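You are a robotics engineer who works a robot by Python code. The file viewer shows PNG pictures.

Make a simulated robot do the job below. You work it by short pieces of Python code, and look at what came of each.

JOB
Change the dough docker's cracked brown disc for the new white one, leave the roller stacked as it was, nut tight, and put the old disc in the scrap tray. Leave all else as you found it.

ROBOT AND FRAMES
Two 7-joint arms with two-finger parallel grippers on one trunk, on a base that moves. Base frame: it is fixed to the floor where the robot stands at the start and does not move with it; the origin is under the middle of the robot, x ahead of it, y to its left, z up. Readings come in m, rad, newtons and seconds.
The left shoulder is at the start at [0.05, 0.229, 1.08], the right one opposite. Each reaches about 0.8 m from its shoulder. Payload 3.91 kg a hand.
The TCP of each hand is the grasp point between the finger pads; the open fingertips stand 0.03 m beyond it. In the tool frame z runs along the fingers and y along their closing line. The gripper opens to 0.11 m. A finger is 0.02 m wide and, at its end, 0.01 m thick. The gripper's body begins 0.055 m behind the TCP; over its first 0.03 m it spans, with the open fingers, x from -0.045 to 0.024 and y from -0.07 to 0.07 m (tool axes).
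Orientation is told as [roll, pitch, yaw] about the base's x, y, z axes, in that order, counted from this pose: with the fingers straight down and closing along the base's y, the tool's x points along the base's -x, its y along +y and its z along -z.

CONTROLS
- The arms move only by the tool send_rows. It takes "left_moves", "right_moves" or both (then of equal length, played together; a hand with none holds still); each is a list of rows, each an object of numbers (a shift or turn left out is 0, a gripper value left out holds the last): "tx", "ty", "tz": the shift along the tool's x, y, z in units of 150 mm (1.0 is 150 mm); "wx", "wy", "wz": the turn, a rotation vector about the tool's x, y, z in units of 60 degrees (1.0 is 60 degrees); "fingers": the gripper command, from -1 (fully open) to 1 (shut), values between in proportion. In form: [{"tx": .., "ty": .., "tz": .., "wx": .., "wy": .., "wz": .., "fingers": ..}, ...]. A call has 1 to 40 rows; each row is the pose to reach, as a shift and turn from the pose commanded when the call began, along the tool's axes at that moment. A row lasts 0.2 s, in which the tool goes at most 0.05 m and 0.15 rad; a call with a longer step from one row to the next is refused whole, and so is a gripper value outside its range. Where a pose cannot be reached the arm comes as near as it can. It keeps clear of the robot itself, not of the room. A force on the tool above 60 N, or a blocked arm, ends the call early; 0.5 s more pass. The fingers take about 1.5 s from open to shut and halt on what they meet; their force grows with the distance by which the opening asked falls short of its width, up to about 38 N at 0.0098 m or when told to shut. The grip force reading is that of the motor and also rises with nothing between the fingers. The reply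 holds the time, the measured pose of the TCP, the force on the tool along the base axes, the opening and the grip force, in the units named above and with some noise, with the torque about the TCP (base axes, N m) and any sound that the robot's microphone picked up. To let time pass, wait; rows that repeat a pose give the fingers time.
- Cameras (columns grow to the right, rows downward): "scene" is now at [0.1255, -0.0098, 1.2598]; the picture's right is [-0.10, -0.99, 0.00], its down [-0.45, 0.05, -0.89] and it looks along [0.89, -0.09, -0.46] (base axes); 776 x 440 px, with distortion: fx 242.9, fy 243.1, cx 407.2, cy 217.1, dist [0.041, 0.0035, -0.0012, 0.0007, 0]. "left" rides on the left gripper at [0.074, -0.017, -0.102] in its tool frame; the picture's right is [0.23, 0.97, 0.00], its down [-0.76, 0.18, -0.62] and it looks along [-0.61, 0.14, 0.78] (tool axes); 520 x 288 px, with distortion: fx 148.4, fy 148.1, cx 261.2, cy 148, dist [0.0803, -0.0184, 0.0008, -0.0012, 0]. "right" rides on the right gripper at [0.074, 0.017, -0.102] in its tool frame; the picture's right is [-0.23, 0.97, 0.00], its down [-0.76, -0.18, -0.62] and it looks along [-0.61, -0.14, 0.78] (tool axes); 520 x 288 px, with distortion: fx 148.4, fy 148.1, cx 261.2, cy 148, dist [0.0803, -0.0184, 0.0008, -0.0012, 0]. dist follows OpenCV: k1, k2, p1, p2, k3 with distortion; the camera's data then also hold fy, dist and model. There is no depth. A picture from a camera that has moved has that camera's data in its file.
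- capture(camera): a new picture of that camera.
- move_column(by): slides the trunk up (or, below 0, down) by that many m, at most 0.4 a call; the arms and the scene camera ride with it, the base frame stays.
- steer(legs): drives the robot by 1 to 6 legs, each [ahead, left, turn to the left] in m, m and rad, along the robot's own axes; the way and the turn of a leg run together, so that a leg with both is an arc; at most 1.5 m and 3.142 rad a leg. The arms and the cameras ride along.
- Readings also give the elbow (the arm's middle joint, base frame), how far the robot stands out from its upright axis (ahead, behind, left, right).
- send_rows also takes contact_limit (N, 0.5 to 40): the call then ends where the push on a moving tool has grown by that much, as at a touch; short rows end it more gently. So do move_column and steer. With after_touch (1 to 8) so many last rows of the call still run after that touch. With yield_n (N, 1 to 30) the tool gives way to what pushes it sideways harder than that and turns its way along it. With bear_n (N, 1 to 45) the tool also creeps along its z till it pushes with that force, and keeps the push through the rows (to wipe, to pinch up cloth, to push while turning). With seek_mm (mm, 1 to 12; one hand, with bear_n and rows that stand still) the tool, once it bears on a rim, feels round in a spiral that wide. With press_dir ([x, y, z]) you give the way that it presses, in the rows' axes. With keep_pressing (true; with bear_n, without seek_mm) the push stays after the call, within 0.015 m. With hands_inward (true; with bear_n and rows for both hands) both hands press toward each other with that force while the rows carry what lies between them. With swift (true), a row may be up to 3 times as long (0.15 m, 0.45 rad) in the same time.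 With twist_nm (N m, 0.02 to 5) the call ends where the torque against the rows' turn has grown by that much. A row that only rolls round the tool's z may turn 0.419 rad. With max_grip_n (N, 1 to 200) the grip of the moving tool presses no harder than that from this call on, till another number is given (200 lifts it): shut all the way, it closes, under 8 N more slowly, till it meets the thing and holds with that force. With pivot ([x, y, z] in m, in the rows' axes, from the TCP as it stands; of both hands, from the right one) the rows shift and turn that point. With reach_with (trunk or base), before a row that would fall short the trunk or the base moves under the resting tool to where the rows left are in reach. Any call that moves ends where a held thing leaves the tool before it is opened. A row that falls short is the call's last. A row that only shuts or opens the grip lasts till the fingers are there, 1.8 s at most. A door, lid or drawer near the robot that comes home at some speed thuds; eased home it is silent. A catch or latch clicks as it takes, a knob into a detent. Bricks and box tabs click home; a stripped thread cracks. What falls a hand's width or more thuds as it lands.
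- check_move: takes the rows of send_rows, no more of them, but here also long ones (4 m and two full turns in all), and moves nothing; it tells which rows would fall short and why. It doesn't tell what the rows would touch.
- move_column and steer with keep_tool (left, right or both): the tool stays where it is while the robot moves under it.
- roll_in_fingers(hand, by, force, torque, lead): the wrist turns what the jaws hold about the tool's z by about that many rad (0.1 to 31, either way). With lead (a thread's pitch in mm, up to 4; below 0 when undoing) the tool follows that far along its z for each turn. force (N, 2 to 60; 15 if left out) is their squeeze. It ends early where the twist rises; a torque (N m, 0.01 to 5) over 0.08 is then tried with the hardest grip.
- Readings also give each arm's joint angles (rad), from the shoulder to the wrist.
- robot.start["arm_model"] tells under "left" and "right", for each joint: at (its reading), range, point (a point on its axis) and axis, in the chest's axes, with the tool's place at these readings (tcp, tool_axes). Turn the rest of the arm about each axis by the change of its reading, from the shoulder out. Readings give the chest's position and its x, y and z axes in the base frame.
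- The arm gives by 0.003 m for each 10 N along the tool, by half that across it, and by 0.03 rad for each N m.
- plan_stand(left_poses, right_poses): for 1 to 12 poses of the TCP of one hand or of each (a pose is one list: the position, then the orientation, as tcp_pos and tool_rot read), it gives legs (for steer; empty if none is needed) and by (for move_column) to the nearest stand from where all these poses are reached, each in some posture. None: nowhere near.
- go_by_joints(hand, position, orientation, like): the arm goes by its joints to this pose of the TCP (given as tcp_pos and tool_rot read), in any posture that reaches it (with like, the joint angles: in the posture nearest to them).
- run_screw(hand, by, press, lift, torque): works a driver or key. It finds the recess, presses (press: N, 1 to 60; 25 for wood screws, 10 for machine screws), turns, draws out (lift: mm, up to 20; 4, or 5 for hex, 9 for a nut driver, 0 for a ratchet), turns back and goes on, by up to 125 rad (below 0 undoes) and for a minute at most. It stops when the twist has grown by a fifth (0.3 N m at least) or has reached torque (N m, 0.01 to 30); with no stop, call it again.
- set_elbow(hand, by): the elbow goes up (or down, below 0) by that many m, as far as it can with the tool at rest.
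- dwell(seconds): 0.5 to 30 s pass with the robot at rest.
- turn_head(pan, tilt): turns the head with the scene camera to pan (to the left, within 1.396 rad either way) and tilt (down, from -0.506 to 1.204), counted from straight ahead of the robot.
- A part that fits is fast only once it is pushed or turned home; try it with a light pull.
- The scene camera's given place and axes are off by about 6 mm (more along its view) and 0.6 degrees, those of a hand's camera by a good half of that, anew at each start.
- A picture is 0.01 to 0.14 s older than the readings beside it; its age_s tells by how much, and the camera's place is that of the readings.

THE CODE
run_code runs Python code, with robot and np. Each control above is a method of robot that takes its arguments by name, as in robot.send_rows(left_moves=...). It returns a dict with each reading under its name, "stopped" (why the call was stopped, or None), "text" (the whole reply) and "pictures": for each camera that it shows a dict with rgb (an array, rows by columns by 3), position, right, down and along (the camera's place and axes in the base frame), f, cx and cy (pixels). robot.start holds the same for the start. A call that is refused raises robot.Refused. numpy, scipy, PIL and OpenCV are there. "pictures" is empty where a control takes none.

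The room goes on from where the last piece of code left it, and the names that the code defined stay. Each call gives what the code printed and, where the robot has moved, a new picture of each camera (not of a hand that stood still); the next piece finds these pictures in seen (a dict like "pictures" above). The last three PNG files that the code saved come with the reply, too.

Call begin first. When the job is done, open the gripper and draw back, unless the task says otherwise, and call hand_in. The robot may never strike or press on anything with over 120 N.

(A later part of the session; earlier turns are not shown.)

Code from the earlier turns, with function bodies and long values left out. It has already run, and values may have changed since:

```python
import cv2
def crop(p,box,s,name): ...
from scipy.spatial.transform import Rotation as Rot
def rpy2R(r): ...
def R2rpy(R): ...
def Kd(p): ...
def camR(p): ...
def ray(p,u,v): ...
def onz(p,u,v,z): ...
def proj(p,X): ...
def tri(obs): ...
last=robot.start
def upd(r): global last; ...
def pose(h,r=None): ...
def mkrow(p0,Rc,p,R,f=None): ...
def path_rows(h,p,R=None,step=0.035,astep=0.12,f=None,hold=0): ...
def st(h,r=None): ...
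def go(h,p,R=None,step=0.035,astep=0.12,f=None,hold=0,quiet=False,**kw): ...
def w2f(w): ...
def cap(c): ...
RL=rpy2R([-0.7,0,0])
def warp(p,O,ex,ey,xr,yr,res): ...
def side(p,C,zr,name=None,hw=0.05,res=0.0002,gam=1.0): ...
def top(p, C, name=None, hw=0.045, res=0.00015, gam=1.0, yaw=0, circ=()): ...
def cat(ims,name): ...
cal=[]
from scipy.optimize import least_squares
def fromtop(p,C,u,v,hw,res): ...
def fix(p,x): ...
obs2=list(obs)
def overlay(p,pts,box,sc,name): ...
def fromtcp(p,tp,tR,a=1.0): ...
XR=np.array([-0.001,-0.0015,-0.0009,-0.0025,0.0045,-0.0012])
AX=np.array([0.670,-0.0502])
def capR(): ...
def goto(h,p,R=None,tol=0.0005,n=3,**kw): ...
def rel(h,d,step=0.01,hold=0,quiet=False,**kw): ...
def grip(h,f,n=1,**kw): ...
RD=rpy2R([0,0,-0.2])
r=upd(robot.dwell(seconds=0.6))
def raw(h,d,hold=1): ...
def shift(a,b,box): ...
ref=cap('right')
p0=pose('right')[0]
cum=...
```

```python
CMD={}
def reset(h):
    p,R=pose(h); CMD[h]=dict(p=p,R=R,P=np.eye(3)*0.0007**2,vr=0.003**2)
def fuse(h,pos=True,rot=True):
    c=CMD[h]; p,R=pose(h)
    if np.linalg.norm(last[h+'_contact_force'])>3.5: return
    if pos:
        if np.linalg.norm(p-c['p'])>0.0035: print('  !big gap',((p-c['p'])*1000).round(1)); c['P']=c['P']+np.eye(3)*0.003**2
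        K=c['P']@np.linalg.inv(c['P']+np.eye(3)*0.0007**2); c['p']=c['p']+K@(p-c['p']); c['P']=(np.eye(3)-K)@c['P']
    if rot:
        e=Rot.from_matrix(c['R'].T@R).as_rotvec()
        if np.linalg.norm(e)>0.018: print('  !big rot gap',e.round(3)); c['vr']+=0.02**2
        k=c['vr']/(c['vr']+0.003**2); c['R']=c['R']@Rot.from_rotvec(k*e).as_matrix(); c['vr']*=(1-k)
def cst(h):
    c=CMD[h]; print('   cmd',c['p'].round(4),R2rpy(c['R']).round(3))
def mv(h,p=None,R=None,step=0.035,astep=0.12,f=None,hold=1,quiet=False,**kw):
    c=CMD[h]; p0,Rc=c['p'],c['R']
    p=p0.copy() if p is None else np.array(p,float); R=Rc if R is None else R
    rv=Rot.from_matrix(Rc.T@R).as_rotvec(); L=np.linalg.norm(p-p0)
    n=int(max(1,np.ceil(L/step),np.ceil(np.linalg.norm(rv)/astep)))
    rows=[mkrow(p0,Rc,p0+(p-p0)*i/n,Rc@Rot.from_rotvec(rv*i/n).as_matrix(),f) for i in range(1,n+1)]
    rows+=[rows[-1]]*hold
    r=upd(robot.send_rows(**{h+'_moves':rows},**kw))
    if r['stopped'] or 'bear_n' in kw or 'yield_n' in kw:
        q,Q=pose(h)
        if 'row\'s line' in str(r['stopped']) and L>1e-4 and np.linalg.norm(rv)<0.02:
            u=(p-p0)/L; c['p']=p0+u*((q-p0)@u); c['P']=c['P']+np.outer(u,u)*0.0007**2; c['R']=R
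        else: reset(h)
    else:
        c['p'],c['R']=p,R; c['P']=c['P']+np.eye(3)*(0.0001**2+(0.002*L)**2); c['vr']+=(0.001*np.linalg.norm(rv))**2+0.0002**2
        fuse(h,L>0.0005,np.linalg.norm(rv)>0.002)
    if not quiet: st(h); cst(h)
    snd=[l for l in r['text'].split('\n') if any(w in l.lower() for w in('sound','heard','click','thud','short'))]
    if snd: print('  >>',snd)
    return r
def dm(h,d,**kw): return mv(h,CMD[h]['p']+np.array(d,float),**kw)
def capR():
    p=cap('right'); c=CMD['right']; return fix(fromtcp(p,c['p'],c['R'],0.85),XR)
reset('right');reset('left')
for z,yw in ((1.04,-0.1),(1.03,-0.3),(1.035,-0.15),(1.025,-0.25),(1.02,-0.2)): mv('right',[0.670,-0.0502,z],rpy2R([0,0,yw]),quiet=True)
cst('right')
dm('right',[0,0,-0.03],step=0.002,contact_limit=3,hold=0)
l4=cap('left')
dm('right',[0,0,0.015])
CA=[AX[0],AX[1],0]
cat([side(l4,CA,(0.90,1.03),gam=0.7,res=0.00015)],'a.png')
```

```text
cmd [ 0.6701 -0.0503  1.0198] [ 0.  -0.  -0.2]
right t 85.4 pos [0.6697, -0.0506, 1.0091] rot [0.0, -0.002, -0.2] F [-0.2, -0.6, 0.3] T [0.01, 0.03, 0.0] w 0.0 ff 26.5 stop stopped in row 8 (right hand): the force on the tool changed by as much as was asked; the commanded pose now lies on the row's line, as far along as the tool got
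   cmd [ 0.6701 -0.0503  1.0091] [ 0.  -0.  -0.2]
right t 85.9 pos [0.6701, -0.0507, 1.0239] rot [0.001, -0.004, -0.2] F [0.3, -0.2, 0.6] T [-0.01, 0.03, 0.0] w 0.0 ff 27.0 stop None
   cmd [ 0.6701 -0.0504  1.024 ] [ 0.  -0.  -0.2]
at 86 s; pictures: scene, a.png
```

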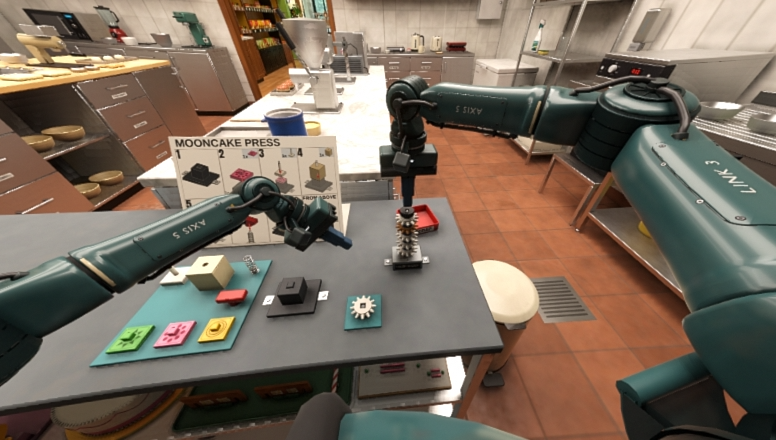

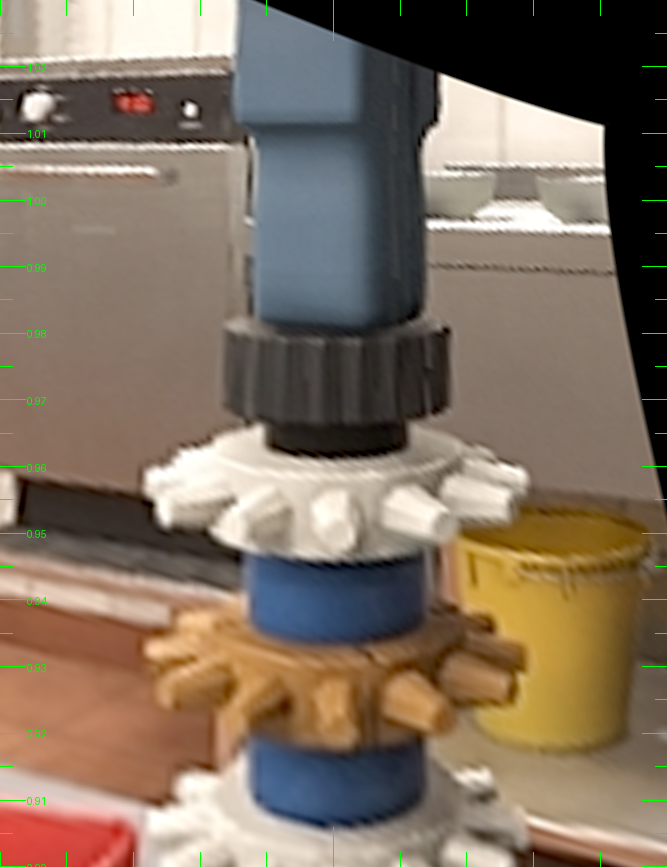

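```python
grip('right',w2f(0.055))
mv('right',[AX[0],AX[1],0.9945],rpy2R([0,0,-1.2]),step=0.01,astep=0.12) if False else None
mv('right',[AX[0],AX[1],1.024],rpy2R([0,0,-1.2]))
mv('right',[AX[0],AX[1],0.9945],step=0.005,contact_limit=4)
l5=cap('left'); r5=capR()
cat([side(l5,CA,(0.92,1.02),gam=0.7,res=0.00015),top(r5,[*AX,0.979],gam=0.7,circ=[0.0165])],'a.png')
```

```text
right t 87.1 pos [0.6703, -0.0508, 1.0238] rot [0.001, -0.002, -0.2] F [0.3, -0.9, 0.5] T [0.0, 0.02, 0.01] w 0.0551 ff 0.1 stop None
right t 89.3 pos [0.6701, -0.0497, 1.0235] rot [-0.002, -0.004, -1.204] F [-0.6, 0.5, 0.3] T [-0.01, -0.02, 0.01] w 0.0551 ff 0.0 stop None
   cmd [ 0.67   -0.0502  1.024 ] [-0.000e+00 -1.000e-03 -1.201e+00]
right t 90.9 pos [0.6699, -0.0496, 0.9929] rot [-0.001, -0.006, -1.201] F [0.0, 0.3, -0.3] T [0.01, 0.01, -0.02] w 0.0551 ff 0.0 stop None
   cmd [ 0.67   -0.0501  0.9939] [-0.000e+00 -1.000e-03 -1.201e+00]
at 91 s; pictures: scene, right, a.png
```

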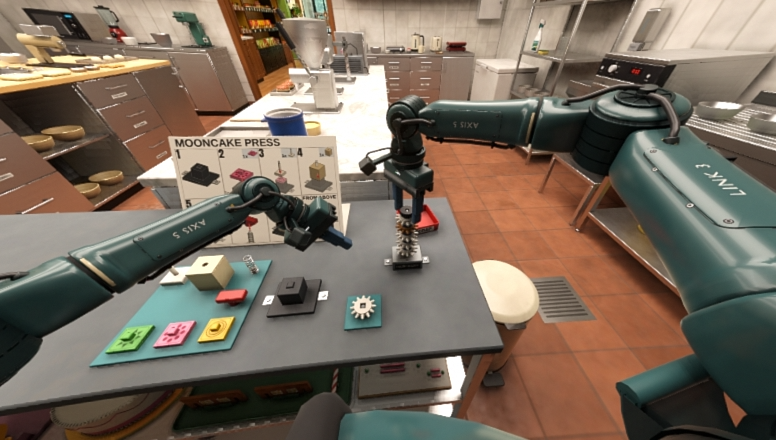

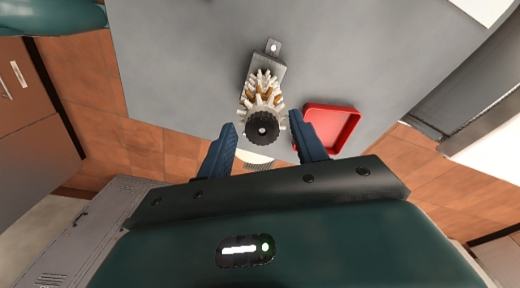

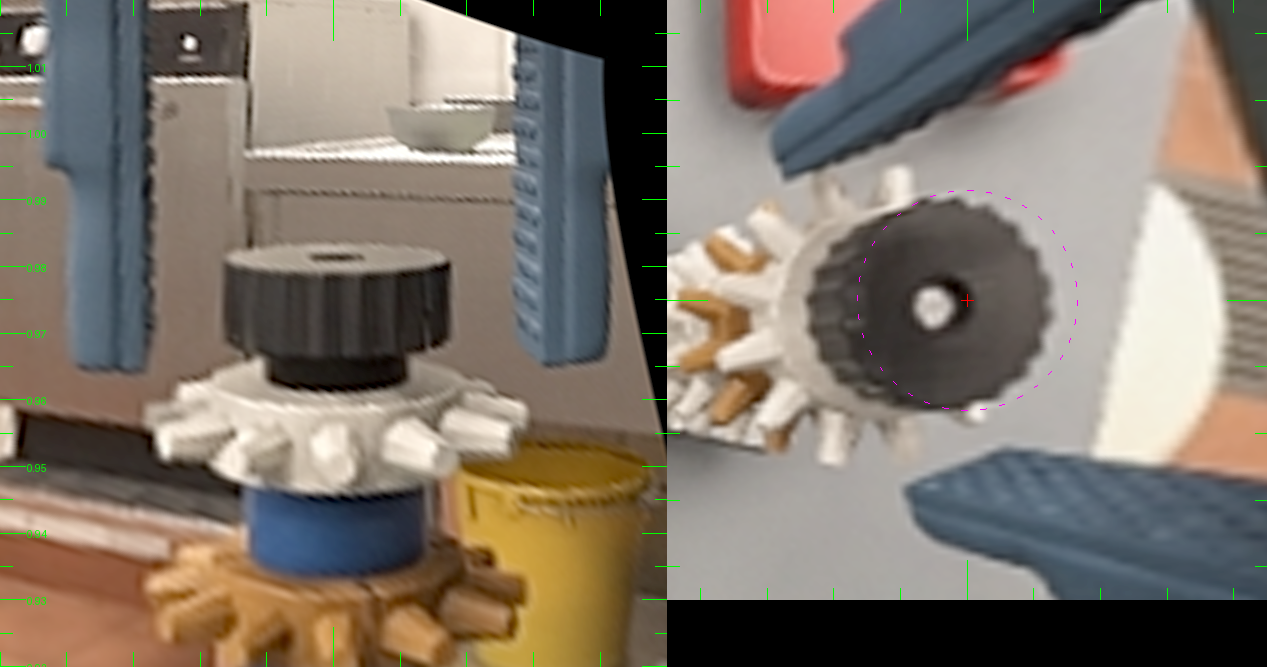

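```python
r5_raw=fromtcp(cap('right'),CMD['right']['p'],CMD['right']['R'],0.85)
hole5=fromtop(r5,[*AX,0.979],943-667,304,0.045,0.00015)
cs=[fromtcp(p,tp,tR,0.5) for p,(tp,tR) in cal]+[r5_raw]
obs3=obs2+[(10,0,hole5)]
def res(x):
    o=[]
    pts=[[x[6],x[7],x[8]],[x[6],x[7],x[9]],[x[10],x[11],x[14]],[x[12],x[13],x[14]]]
    for i,k,uv in obs3: o+=list((proj(fix(cs[i],x),pts[k])-uv)/0.3)
    return np.r_[o,x[:3]/0.004,x[3:6]/0.006,(x[8]-0.979)/0.0005]
s_=least_squares(res,np.r_[np.zeros(6),0.667,-0.048,0.983,0.98,0.68,0,0.66,-0.1,0.805],x_scale=0.001)
print(np.std(s_.fun[:-7])*0.3,np.round(s_.x,4).tolist(),s_.fun[-9:].round(2)); XR=s_.x[:6].copy()
grip('right',1,max_grip_n=200)
r=upd(robot.dwell(seconds=0.6)); st('right')
def turn(h,dyaw,dz=0,**kw):
    c=CMD[h]; return mv(h,c['p']+[0,0,dz],Rot.from_rotvec([0,0,dyaw]).as_matrix()@c['R'],**kw)
for i in range(6):
    turn('right',0.012,quiet=True,hold=2); st('right')
    if abs(last['right_ft_torque'][2])>1.0: break
```

```text
0.26686511049865613 [-0.0011, 0.0018, -0.0052, -0.0028, 0.0049, -0.0015, 0.67, -0.0502, 0.9789, 0.9756, 0.6815, 0.001, 0.6582, -0.1015, 0.8042] [ 0.1   0.39 -0.26  0.46 -1.29 -0.46  0.81 -0.26 -0.19]
right t 91.6 pos [0.6704, -0.0494, 0.9928] rot [0.001, -0.006, -1.201] F [1.7, 0.0, 0.3] T [0.0, -0.03, 0.03] w 0.0323 ff 38.1 stop None
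right t 92.2 pos [0.6704, -0.0494, 0.9928] rot [0.001, -0.006, -1.201] F [2.6, 1.2, 0.8] T [0.01, -0.06, 0.03] w 0.0323 ff 38.0 stop None
right t 93.1 pos [0.6704, -0.0494, 0.9928] rot [0.0, -0.004, -1.192] F [0.7, 0.8, 0.2] T [-0.03, -0.02, -0.04] w 0.0323 ff 37.7 stop None
right t 93.8 pos [0.6704, -0.0494, 0.9928] rot [0.001, -0.003, -1.179] F [-0.4, -0.3, -0.3] T [0.02, -0.02, -0.04] w 0.0323 ff 37.5 stop None
right t 94.5 pos [0.6704, -0.0494, 0.9928] rot [0.001, -0.005, -1.169] F [2.3, -0.3, 0.8] T [0.01, 0.03, -0.03] w 0.0323 ff 38.2 stop None
right t 95.7 pos [0.6704, -0.0494, 0.9928] rot [0.001, -0.005, -1.158] F [-0.6, -0.2, -2.3] T [0.03, -0.04, -0.04] w 0.0323 ff 37.7 stop None
right t 96.4 pos [0.6704, -0.0494, 0.9928] rot [0.0, -0.003, -1.145] F [-1.7, 0.5, -3.2] T [-0.02, -0.05, -0.05] w 0.0323 ff 38.3 stop None
right t 97.1 pos [0.6704, -0.0494, 0.9928] rot [-0.001, -0.003, -1.133] F [-0.9, 0.8, -2.9] T [0.04, 0.0, -0.02] w 0.0322 ff 38.0 stop None
at 97 s; pictures: scene, right
```

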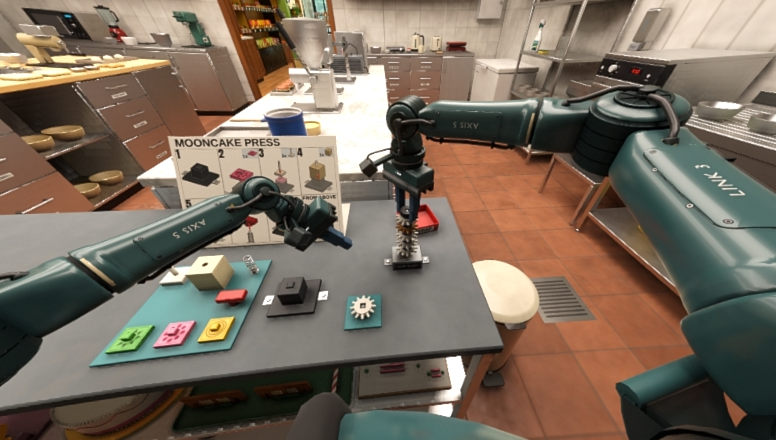

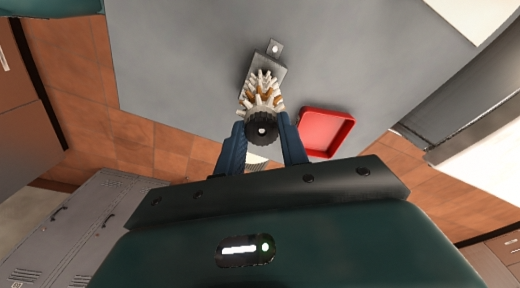

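```python
for i in range(6):
    turn('right',0.28,dz=0.28/6.283*0.0015,quiet=True,hold=3); st('right')
    if abs(last['right_ft_torque'][2])>0.6 or abs(last['right_contact_force'][2])>15: break
cst('right')
l6=cap('left'); r6=capR()
cat([side(l6,CA,(0.92,1.02),gam=0.7,res=0.00015),top(r6,[*AX,0.979],gam=0.7,circ=[0.0165])],'a.png')
```

```text
right t 98.4 pos [0.6704, -0.0494, 0.9928] rot [-0.001, -0.002, -0.849] F [-1.9, -1.0, -2.6] T [0.09, -0.02, -0.07] w 0.0322 ff 37.6 stop None
right t 99.7 pos [0.6685, -0.0506, 0.9933] rot [0.003, 0.001, -0.57] F [-1.2, 1.5, -3.1] T [0.02, -0.01, -0.04] w 0.0322 ff 37.5 stop None
right t 101.0 pos [0.6686, -0.0506, 0.9933] rot [0.004, 0.0, -0.285] F [-1.1, 0.8, -3.2] T [0.01, -0.01, -0.03] w 0.0322 ff 38.1 stop None
right t 102.3 pos [0.6687, -0.0505, 0.9934] rot [0.003, 0.001, -0.009] F [-0.3, 0.4, -0.3] T [0.0, -0.02, -0.02] w 0.0322 ff 38.1 stop None
right t 103.6 pos [0.6687, -0.0505, 0.9934] rot [0.005, 0.0, 0.272] F [-0.2, 3.1, -2.8] T [-0.04, -0.03, -0.06] w 0.0322 ff 38.5 stop None
right t 104.9 pos [0.6687, -0.0504, 0.9935] rot [0.004, 0.0, 0.548] F [-1.3, 2.8, -2.9] T [-0.05, 0.03, -0.04] w 0.0322 ff 37.7 stop None
   cmd [ 0.67   -0.0501  0.9943] [ 0.001 -0.002  0.55 ]
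at 105 s; pictures: scene, right, a.png
```

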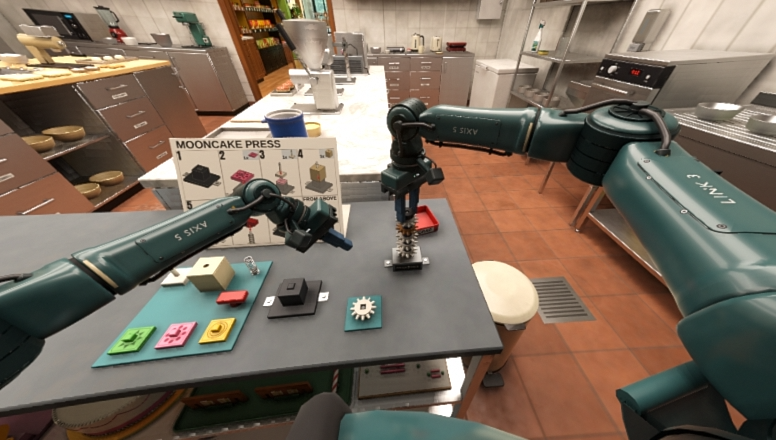

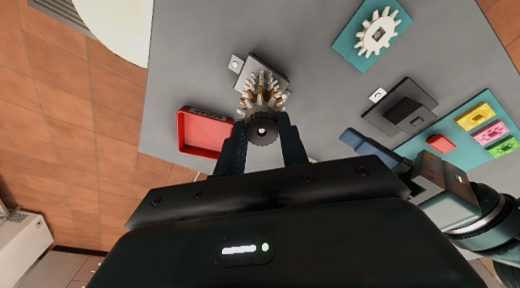

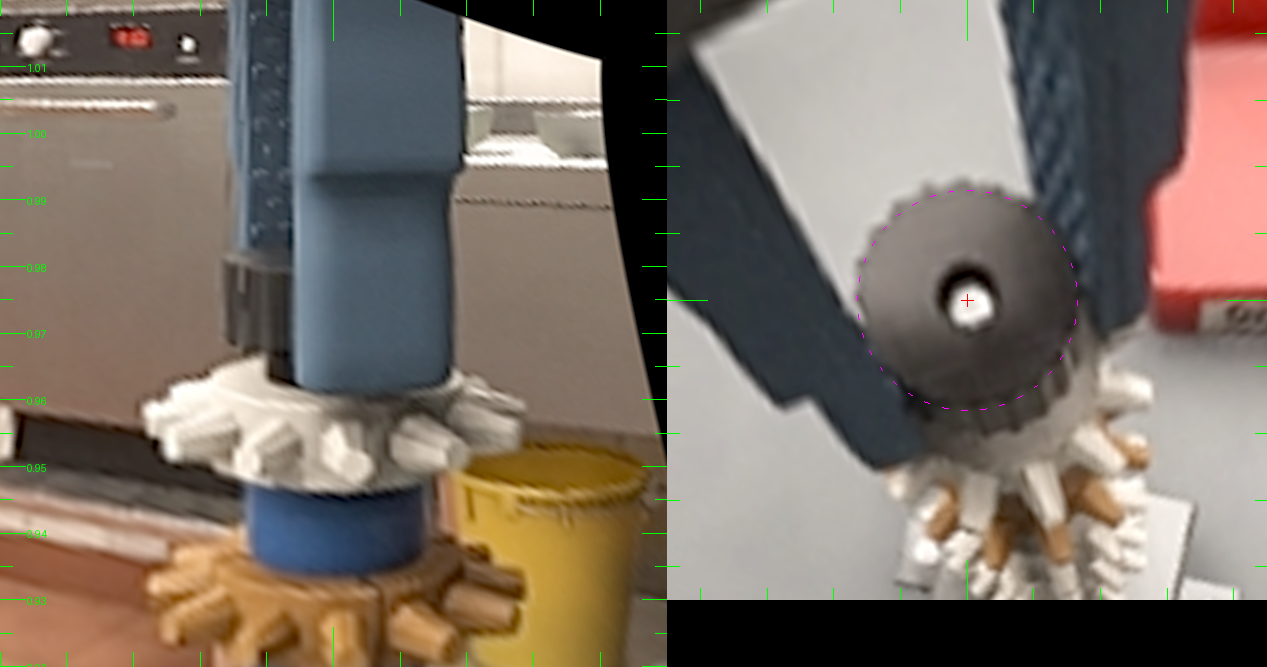

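```python
total_turn=1.75
grip('right',w2f(0.045))
mv('right',[AX[0],AX[1],0.9945],rpy2R([0,0,-1.3]))
l7=cap('left')
r=upd(robot.roll_in_fingers(hand='right',by=-6.283,force=15,lead=-1.5)); print(r['text'])
l8=cap('left')
cat([side(l7,CA,(0.92,1.02),gam=0.7,res=0.00015),side(l8,CA,(0.92,1.02),gam=0.7,res=0.00015)],'a.png')
```

```text
right t 106.6 pos [0.6699, -0.0496, 0.9928] rot [0.004, 0.0, 0.548] F [0.1, -0.1, 0.2] T [0.0, -0.03, 0.0] w 0.0454 ff 0.1 stop None
right t 110.2 pos [0.6701, -0.0502, 0.996] rot [0.002, 0.003, -1.299] F [-0.6, 0.1, -0.1] T [-0.01, 0.01, -0.01] w 0.0454 ff 0.0 stop None
   cmd [ 0.67   -0.0502  0.9945] [ 1.0e-03  1.0e-03 -1.3e+00]
time: 142.3
left_tcp_pos: [0.6789, 0.1104, 0.9195]
left_tool_rot: [-0.702, 0.001, -0.002]
left_contact_force: [0.4, -0.4, 0.4]
left_mean force: [0.27, 0.04, 0.05]
left_ft_torque: [0.03, 0.02, 0.0]
left_gripper_width: 0.0
left_finger_force: 29.2
left_joint angles: [1.271, 0.389, -1.377, 1.227, -1.321, 1.065, -2.477]
left_elbow: [0.4608, 0.4393, 1.0792]
right_tcp_pos: [0.6706, -0.0508, 0.9955]
right_tool_rot: [-0.005, -0.002, -1.295]
right_contact_force: [0.5, -0.5, 0.0]
right_mean force: [-0.06, 0.0, 0.09]
right_ft_torque: [-0.01, -0.02, -0.01]
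right_gripper_width: 0.0499
right_finger_force: 0.0
right_joint angles: [1.602, 0.529, -1.543, 1.363, -1.552, 1.625, -1.012]
right_elbow: [0.452, -0.2616, 1.1693]
trunk travel left (down, up): [-0.381, 0.122]
robot x, y, heading: [0.1253, 0.1097, 0.003]
stands out: [0.604, 0.295, 0.397, 0.431]
chest position: [0.1282, 0.1098, 1.161]
chest axes: [[1.0, 0.0, 0.0], [0.0, 1.0, 0.0], [0.0, 0.0, 1.0]]
head pan, tilt: [-0.298, 0.679]
fingers rolled: -6.283
strokes: 4
at 142 s; pictures: scene, right, a.png
```

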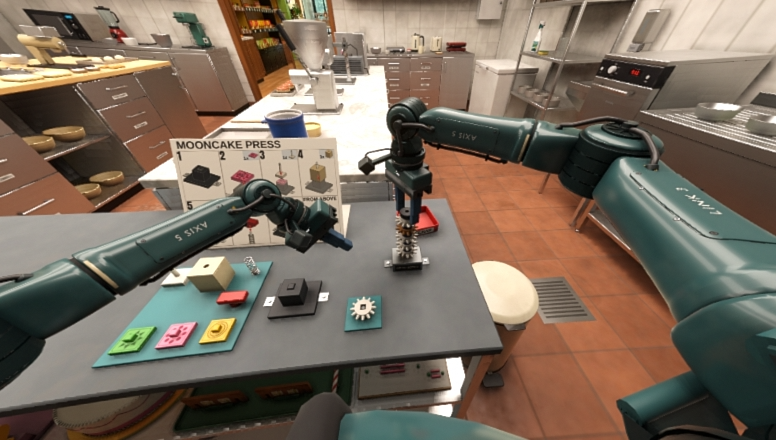

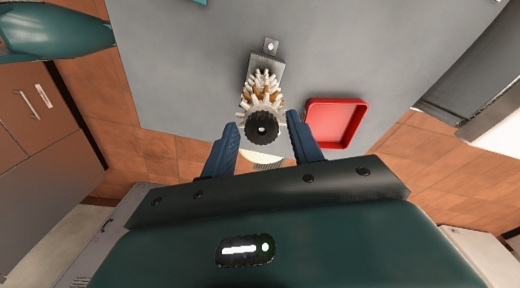

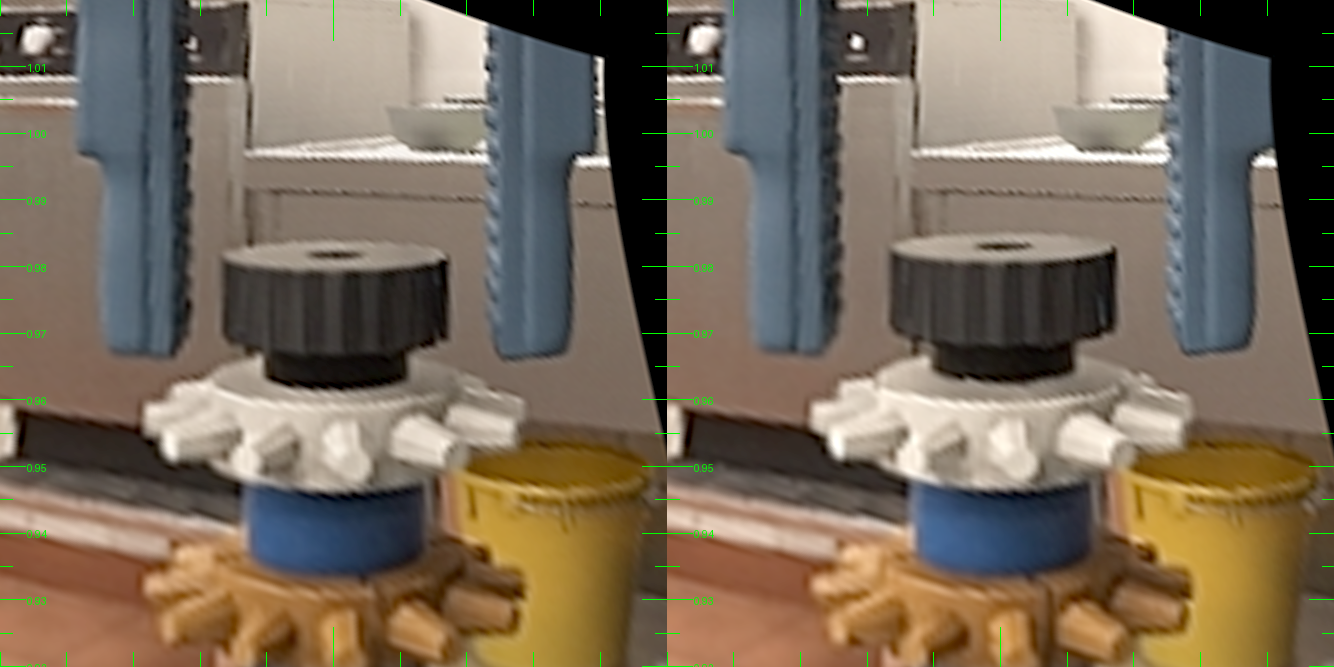

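```python
import time
t0=time.time()
total_turn+=6.283
r=upd(robot.roll_in_fingers(hand='right',by=-31,force=15,lead=-1.25)); st('right'); print(r['text'].split('head pan')[1])
l9=cap('left')
cat([side(l8,CA,(0.92,1.02),gam=0.7,res=0.00015),side(l9,CA,(0.92,1.02),gam=0.7,res=0.00015)],'a.png')
print(time.time()-t0)
```

```text
right t 213.4 pos [0.6702, -0.0492, 1.0043] rot [-0.004, 0.0, 0.277] F [0.5, 0.0, -0.2] T [-0.02, -0.01, 0.01] w 0.032 ff 12.1 stop it has come off its thread and is still held
, tilt: [-0.298, 0.679]
fingers rolled: -17.279
strokes: 7
stopped: it has come off its thread and is still held
82.11894011497498
at 213 s; pictures: scene, right, a.png
```

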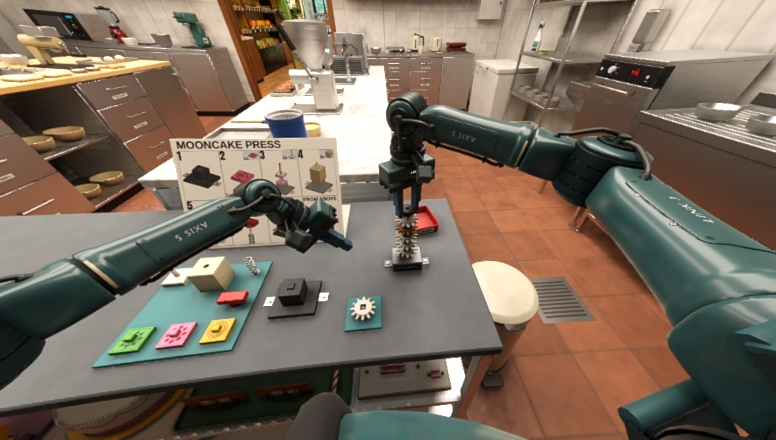

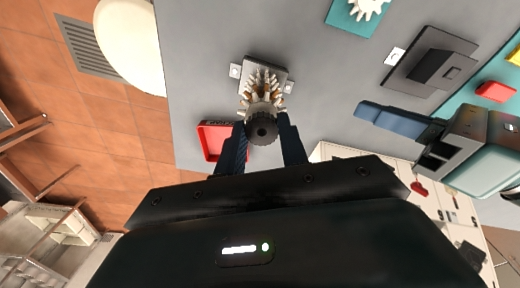

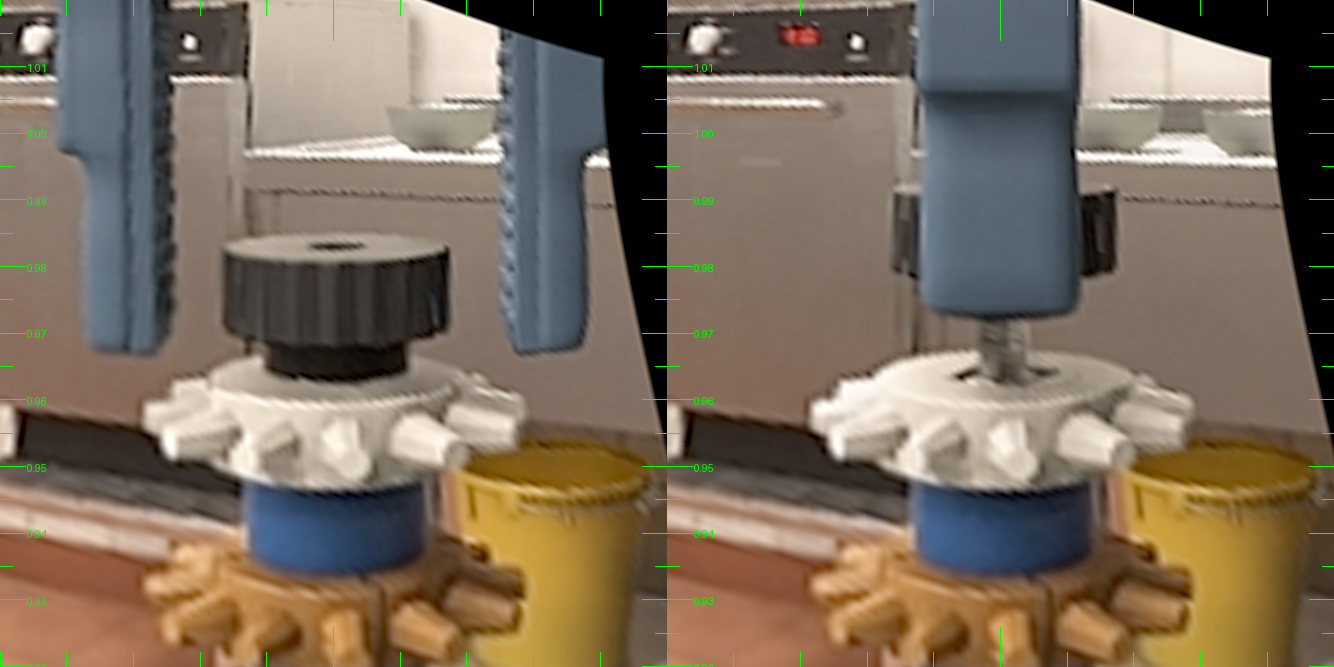

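```python
total_turn+=17.279
reset('right')
grip('right',1,max_grip_n=20)
dm('right',[0,0,0.03],step=0.004,contact_limit=6)
l10=cap('left')
mv('right',[AX[0],AX[1],1.04],RD)
l11=cap('left'); nut_hand=cap('right')
mv('right',[0.535,-0.135,1.04],RD)
mv('right',[0.535,-0.135,0.85],RD)
dm('right',[0,0,-0.025],step=0.002,contact_limit=3,hold=0)
cat([side(l10,CA,(0.92,1.03),gam=0.7,res=0.00015),side(l11,CA,(0.92,1.03),gam=0.7,res=0.00015)],'a.png')
```

```text
right t 213.8 pos [0.6702, -0.0492, 1.0043] rot [-0.004, 0.0, 0.277] F [-0.5, 0.2, 0.3] T [-0.03, 0.01, 0.04] w 0.0319 ff 18.3 stop None
right t 215.8 pos [0.67, -0.0504, 1.0327] rot [-0.004, 0.0, 0.277] F [-0.1, 0.0, 0.4] T [0.04, 0.07, 0.0] w 0.0318 ff 18.2 stop None
   cmd [ 0.6701 -0.0498  1.0335] [-0.004  0.     0.277]
right t 217.0 pos [0.6695, -0.0492, 1.0408] rot [0.001, 0.001, -0.204] F [-0.2, 0.6, 0.2] T [-0.01, 0.01, 0.0] w 0.0318 ff 18.2 stop None
   cmd [ 0.6698 -0.0499  1.0403] [ 0.001  0.001 -0.202]
right t 218.6 pos [0.5367, -0.1347, 1.0384] rot [-0.001, 0.001, -0.2] F [0.5, -0.5, 0.1] T [0.0, 0.02, -0.01] w 0.0318 ff 18.1 stop None
   cmd [ 0.5356 -0.1349  1.0394] [-0.   0.  -0.2]
right t 220.5 pos [0.5347, -0.136, 0.8522] rot [-0.001, 0.0, -0.2] F [-0.3, 0.3, -0.9] T [0.04, 0.01, 0.04] w 0.0318 ff 18.1 stop None
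   cmd [ 0.5349 -0.1354  0.8509] [ 0.   0.  -0.2]
right t 223.4 pos [0.5341, -0.1353, 0.8325] rot [-0.001, 0.0, -0.2] F [0.1, -0.7, 0.8] T [0.02, -0.01, 0.01] w 0.0318 ff 18.5 stop stopped in row 12 (right hand): the force on the tool changed by as much as was asked; the commanded pose now lies on the row's line, as far along as the tool got
   cmd [ 0.5349 -0.1354  0.8325] [ 0.   0.  -0.2]
at 223 s; pictures: scene, right, a.png
```

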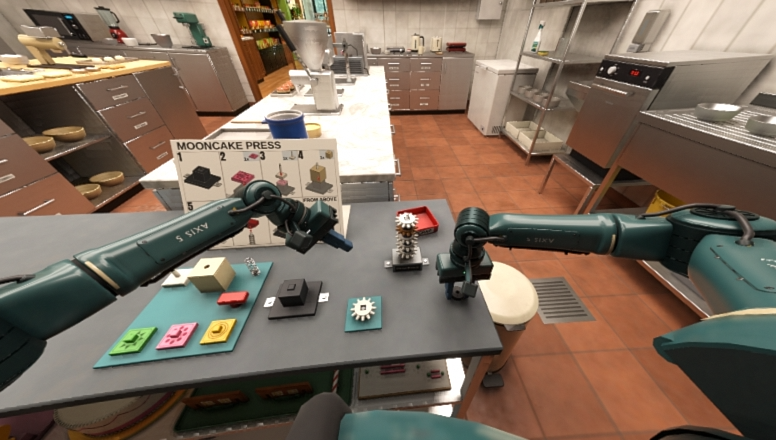

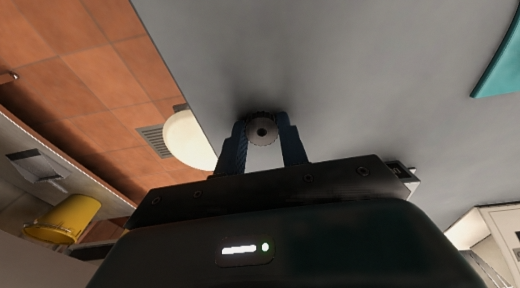

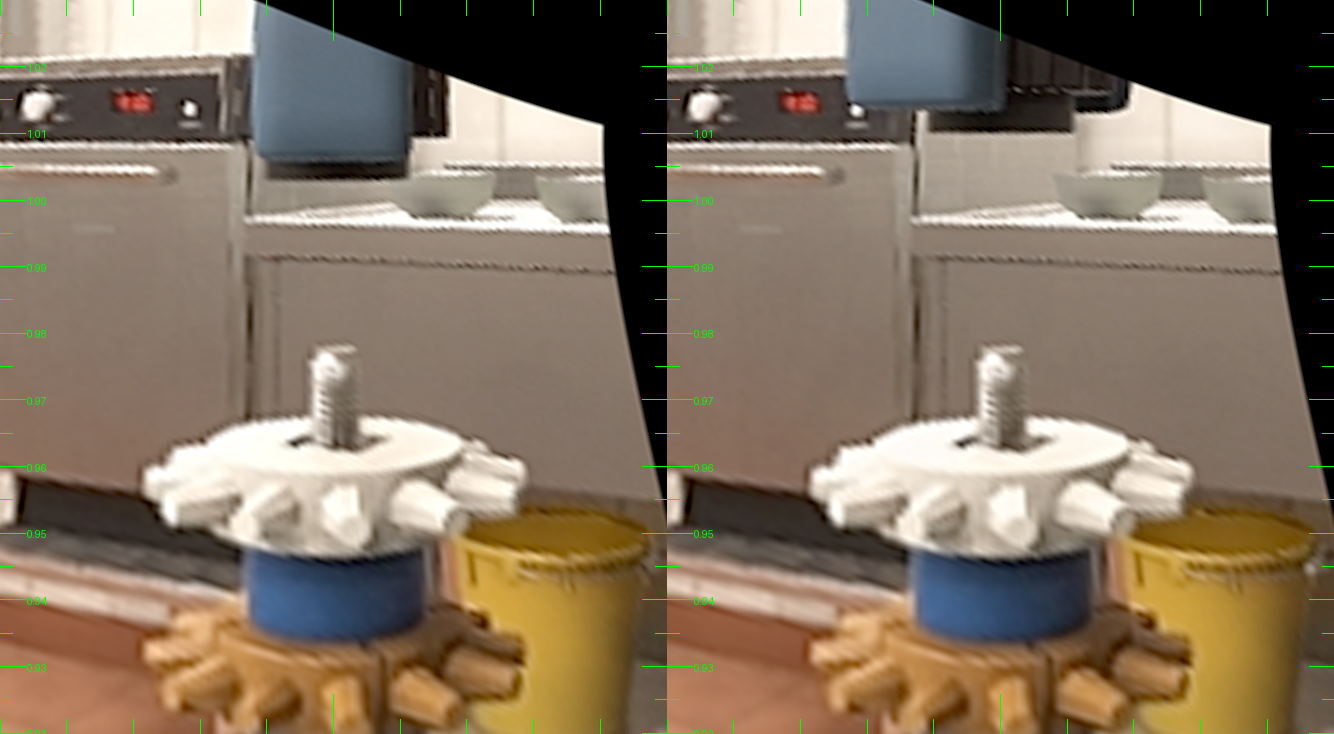

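```python
NUT=CMD['right']['p'].copy()
grip('right',w2f(0.055))
dm('right',[0,0,0.03],step=0.01)
rn=capR()
mv('right',[0.535,-0.135,1.04],RD,f=w2f(0.08))
mv('right',[AX[0],AX[1],1.03],RD)
t1=capR()
mv('right',[AX[0]+0.06,AX[1]-0.028,1.015],RD)
t2=capR()
cat([top(rn,[NUT[0],NUT[1],0.8185],hw=0.035,circ=[0.0165]),top(t1,[*AX,0.961],hw=0.035,gam=1.5,circ=[0.019,0.028]),top(t2,[*AX,0.961],hw=0.035,gam=1.5,circ=[0.019,0.028])],'a.png')
```

```text
right t 224.1 pos [0.5341, -0.1354, 0.8325] rot [-0.001, 0.0, -0.2] F [0.0, 0.7, 0.4] T [0.0, -0.03, 0.0] w 0.055 ff 0.1 stop None
right t 226.1 pos [0.5349, -0.1369, 0.8638] rot [-0.001, 0.0, -0.2] F [0.2, 0.0, -0.6] T [0.01, 0.02, -0.03] w 0.055 ff 0.0 stop None
   cmd [ 0.5349 -0.1359  0.8633] [ 0.   0.  -0.2]
right t 227.8 pos [0.5328, -0.136, 1.0394] rot [0.001, 0.0, -0.2] F [0.4, 0.3, -0.4] T [0.01, 0.01, -0.01] w 0.0796 ff 0.1 stop None
   cmd [ 0.5342 -0.1354  1.0397] [ 0.   0.  -0.2]
right t 229.4 pos [0.6715, -0.0491, 1.0305] rot [-0.001, 0.001, -0.2] F [0.9, 0.7, 0.1] T [-0.03, 0.03, -0.01] w 0.0796 ff 0.1 stop None
   cmd [ 0.6706 -0.0498  1.0302] [ 0.   0.  -0.2]
right t 230.4 pos [0.7312, -0.078, 1.0146] rot [0.001, 0.001, -0.2] F [1.0, -0.6, -0.9] T [0.02, 0.0, 0.01] w 0.0796 ff 0.0 stop None
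   cmd [ 0.7304 -0.0781  1.0149] [ 0.   0.  -0.2]
at 230 s; pictures: scene, right, a.png
```

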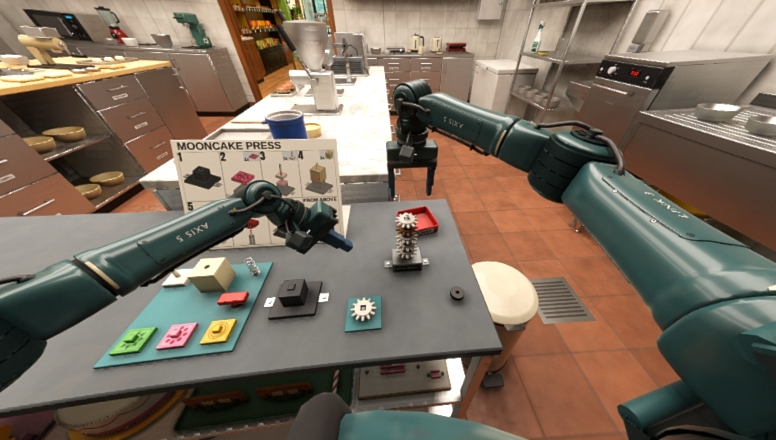

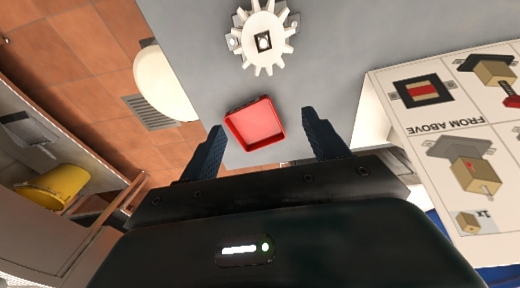

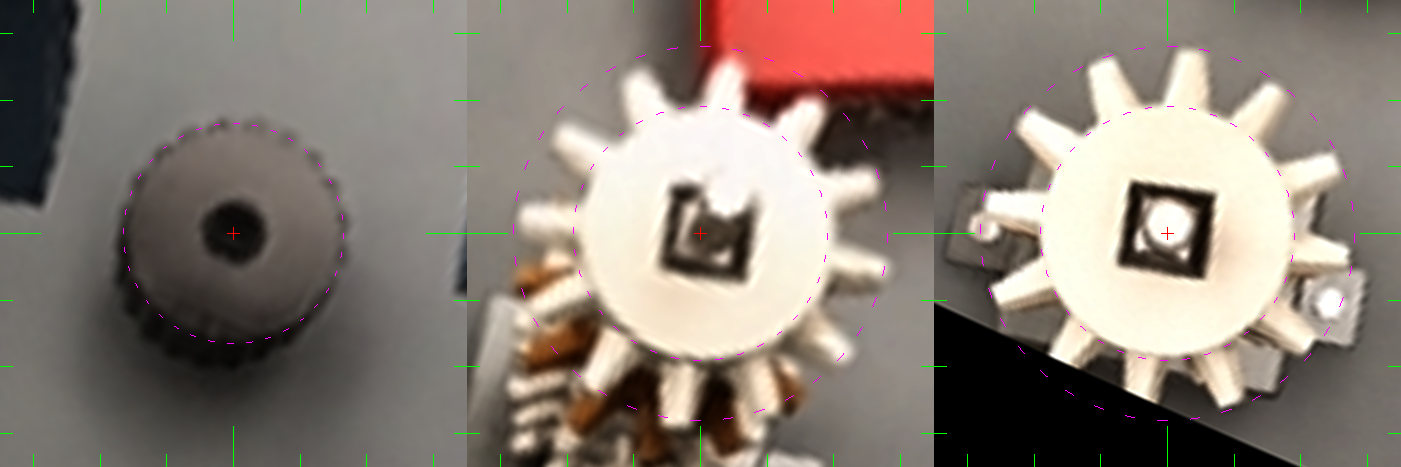

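```python
def phase(p,C,r0=0.0215,r1=0.026,sector=None,ch=None):
    th=np.radians(np.arange(0,360,1.)); rr=np.linspace(r0,r1,8)
    W=np.array(C)[None,None]+rr[:,None,None]*np.stack([np.cos(th),np.sin(th),0*th],-1)[None]
    uv=proj(p,W.reshape(-1,3)).astype(np.float32).reshape(8,360,2)
    g=p['rgb'].astype(np.float32); g=g[...,0] if ch is None else g@np.array(ch,np.float32)
    v=cv2.remap(g,uv[...,0],uv[...,1],cv2.INTER_CUBIC).mean(0)
    m=np.ones(360) if sector is None else (np.abs((np.degrees(th)-sector[0]+180)%360-180)<sector[1])*1.
    z=((v-(v*m).sum()/m.sum())*m*np.exp(12j*th)).sum()
    return np.angle(z)/12,abs(z)/m.sum()
print(phase(t2,[*AX,0.955],sector=(0,105)),phase(t1,[*AX,0.955],sector=(0,75)),phase(cal[2][0],[*AX,0.955],sector=(180,75)))
PH1=phase(t2,[*AX,0.955],sector=(0,105))[0]
RG=rpy2R([0,0,PH1-np.pi/12])
mv('right',[AX[0],AX[1],1.02],RG,f=w2f(0.072))
mv('right',[AX[0],AX[1],0.980],RG,step=0.005,contact_limit=4)
g1=capR()
grip('right',1,max_grip_n=12)
upd(robot.dwell(seconds=0.6)); st('right')
g2=capR(); l12=cap('left')
cat([side(l12,CA,(0.92,1.0),gam=0.7,res=0.00015),top(g1,[*AX,0.955],hw=0.04,gam=1.3,circ=[0.028]),top(g2,[*AX,0.955],hw=0.04,gam=1.3,circ=[0.028])],'a.png')
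```

```text
(np.float64(-0.14523516222356994), np.float64(28.30482117952417)) (np.float64(-0.18776802453056066), np.float64(26.57969808820108)) (np.float64(0.25836099770582105), np.float64(22.129193576390808))
right t 231.3 pos [0.6715, -0.0488, 1.0179] rot [-0.001, -0.001, -0.407] F [0.1, 0.3, 1.1] T [0.0, -0.02, -0.02] w 0.0723 ff 0.0 stop None
   cmd [ 0.6704 -0.0498  1.0194] [-0.    -0.    -0.407]
right t 233.3 pos [0.6688, -0.0496, 0.9812] rot [-0.001, 0.003, -0.407] F [0.4, 0.4, -0.3] T [0.01, -0.01, -0.01] w 0.0723 ff 0.1 stop None
   cmd [ 0.6697 -0.0501  0.9803] [ 0.     0.    -0.407]
right t 235.1 pos [0.6683, -0.0496, 0.9808] rot [0.001, -0.001, -0.405] F [1.5, 2.3, 1.2] T [0.07, 0.01, 0.01] w 0.0544 ff 9.9 stop None
right t 235.7 pos [0.6682, -0.0496, 0.9808] rot [0.001, -0.001, -0.405] F [0.1, 2.5, 0.3] T [0.06, 0.01, -0.01] w 0.0544 ff 9.8 stop None
at 236 s; pictures: scene, right, a.png
```

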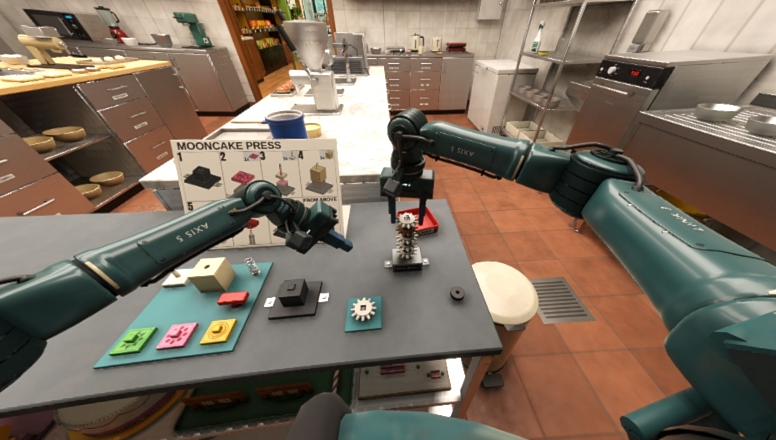

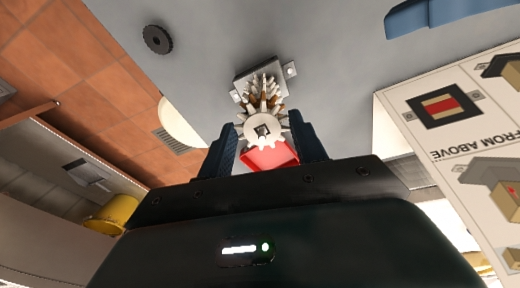

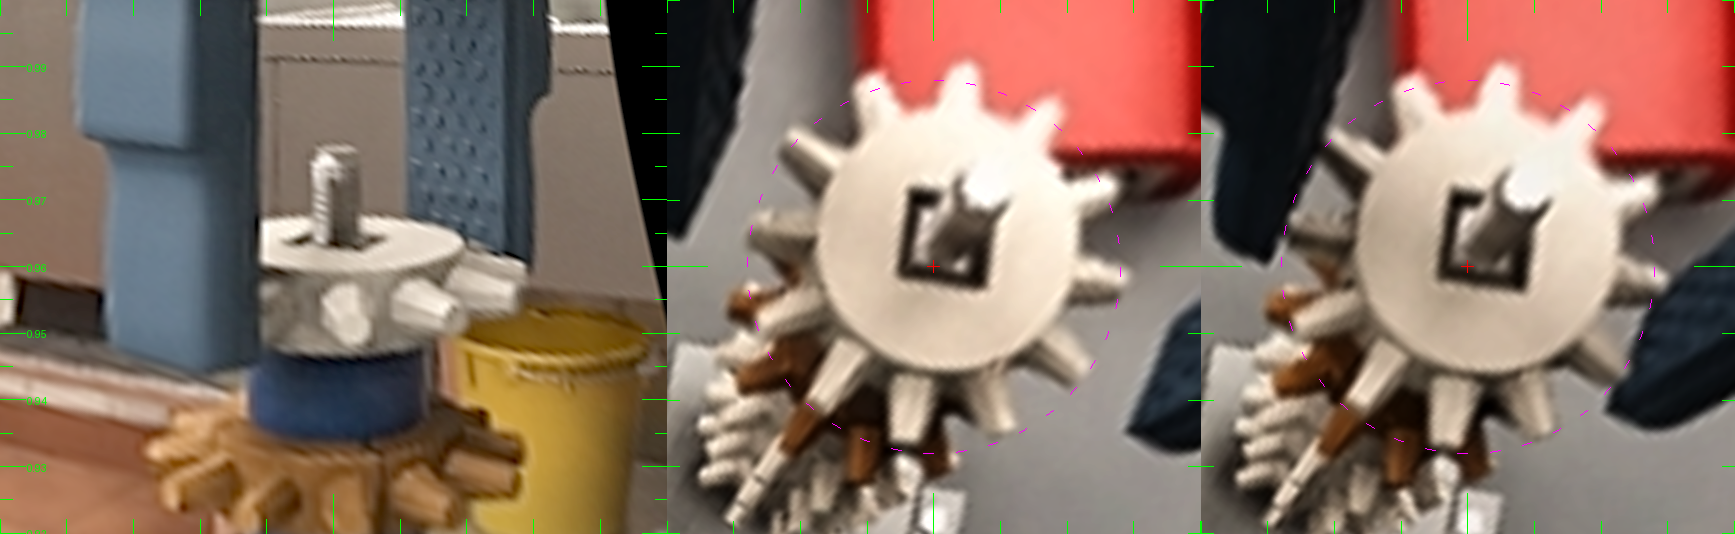

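```python
D1_on=dict(p=CMD['right']['p'].copy(),R=CMD['right']['R'].copy()); ref_d1=cap('right')
dm('right',[0,0,0.04],step=0.003,contact_limit=6)
ref_d1b=cap('right'); l13=cap('left')
cat([side(l13,CA,(0.91,1.02),gam=0.7,res=0.00015)],'a.png')
```

```text
right t 238.9 pos [0.6681, -0.0506, 1.0194] rot [-0.001, -0.001, -0.405] F [-1.4, 0.0, -0.5] T [-0.02, 0.02, -0.02] w 0.0544 ff 9.6 stop None
   cmd [ 0.6694 -0.0502  1.0201] [ 0.     0.    -0.407]
at 239 s; pictures: scene, right, a.png
```

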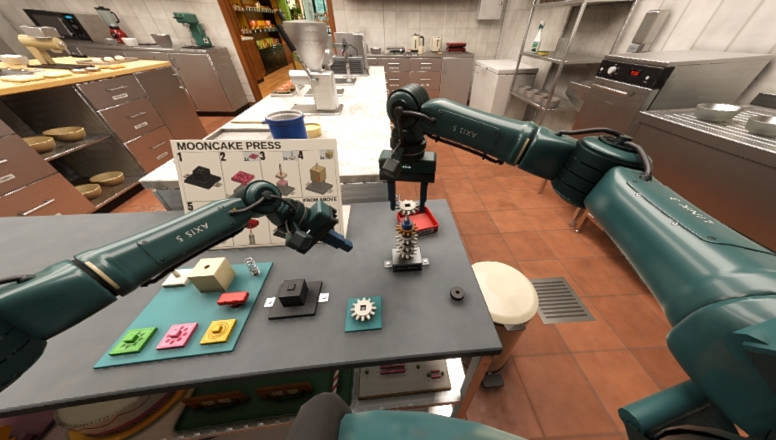

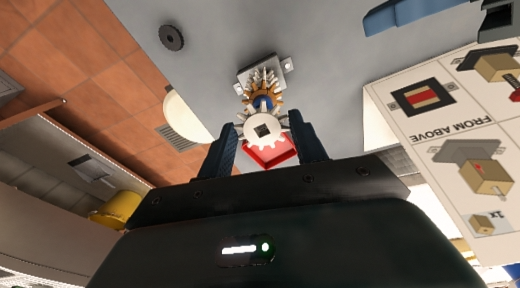

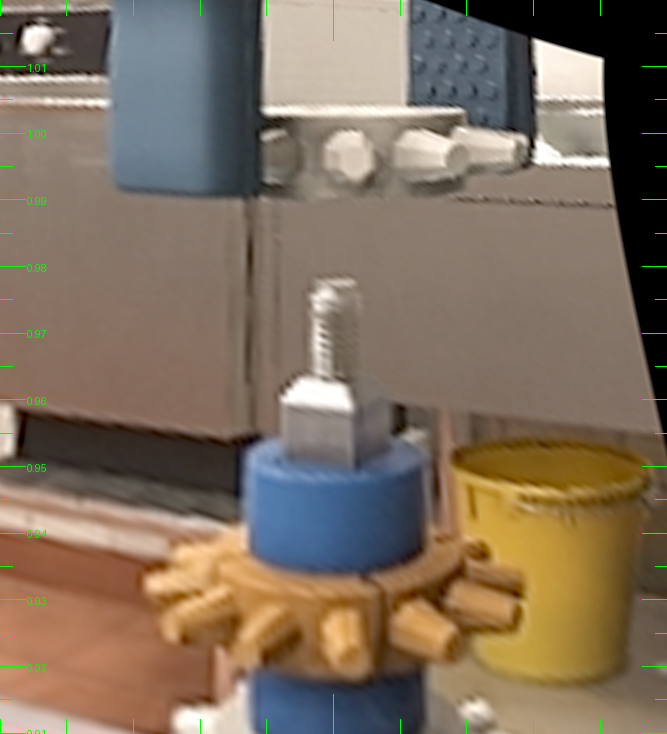

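```python
mv('right',[0.535,-0.04,1.025],RG)
mv('right',[0.535,-0.04,0.845],RG)
dm('right',[0,0,-0.02],step=0.002,contact_limit=3,hold=0)
D1=CMD['right']['p'].copy(); RD1=CMD['right']['R'].copy()
ref_d1c=cap('right')
grip('right',w2f(0.072))
d1_open=capR()
dm('right',[0,0,0.03],step=0.01)
d1p=capR()
mv('right',[0.535,-0.04,1.03],RD)
mv('right',[AX[0]+0.06,AX[1]-0.028,1.015],RD)
t3=capR()
cat([top(d1p,[D1[0],D1[1],0.813],hw=0.035,gam=1.5,circ=[0.019,0.028]),top(t3,[*AX,0.948],hw=0.035,gam=1.0,circ=[0.013,0.028])],'a.png')
```

```text
right t 240.3 pos [0.5336, -0.0419, 1.0232] rot [0.002, 0.001, -0.405] F [0.3, 0.0, -1.0] T [0.02, 0.01, 0.03] w 0.0544 ff 9.4 stop None
   cmd [ 0.5346 -0.0405  1.0245] [ 0.     0.    -0.407]
right t 242.0 pos [0.5359, -0.0399, 0.8418] rot [-0.001, 0.005, -0.404] F [0.4, -0.2, -0.1] T [0.03, 0.03, -0.02] w 0.0544 ff 9.5 stop None
   cmd [ 0.5353 -0.04    0.8439] [ 0.     0.    -0.407]
right t 244.6 pos [0.5349, -0.0397, 0.831] rot [-0.001, 0.003, -0.404] F [0.3, -0.6, 1.0] T [-0.02, -0.02, 0.03] w 0.0544 ff 10.3 stop stopped in row 11 (right hand): the force on the tool changed by as much as was asked; the commanded pose now lies on the row's line, as far along as the tool got
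   cmd [ 0.5353 -0.04    0.831 ] [ 0.     0.    -0.407]
right t 245.1 pos [0.5342, -0.04, 0.8315] rot [-0.001, 0.003, -0.404] F [-0.4, 0.0, 0.5] T [0.01, -0.02, -0.01] w 0.0722 ff 0.0 stop None
right t 246.4 pos [0.5337, -0.04, 0.8619] rot [-0.001, 0.003, -0.404] F [0.2, 0.3, -0.3] T [0.0, 0.0, -0.02] w 0.0722 ff 0.0 stop None
   cmd [ 0.5349 -0.04    0.8615] [ 0.     0.    -0.407]
right t 248.1 pos [0.5351, -0.0398, 1.029] rot [0.001, -0.001, -0.197] F [-0.5, 0.1, -0.8] T [-0.04, 0.01, 0.03] w 0.0722 ff 0.1 stop None
   cmd [ 0.535  -0.0399  1.0295] [ 0.    -0.    -0.199]
right t 249.8 pos [0.7282, -0.0796, 1.0141] rot [0.001, 0.001, -0.197] F [-0.3, 1.4, 0.3] T [-0.01, -0.03, 0.0] w 0.0722 ff 0.1 stop None
   cmd [ 0.7293 -0.0788  1.0146] [ 0.   0.  -0.2]
at 250 s; pictures: scene, right, a.png
```

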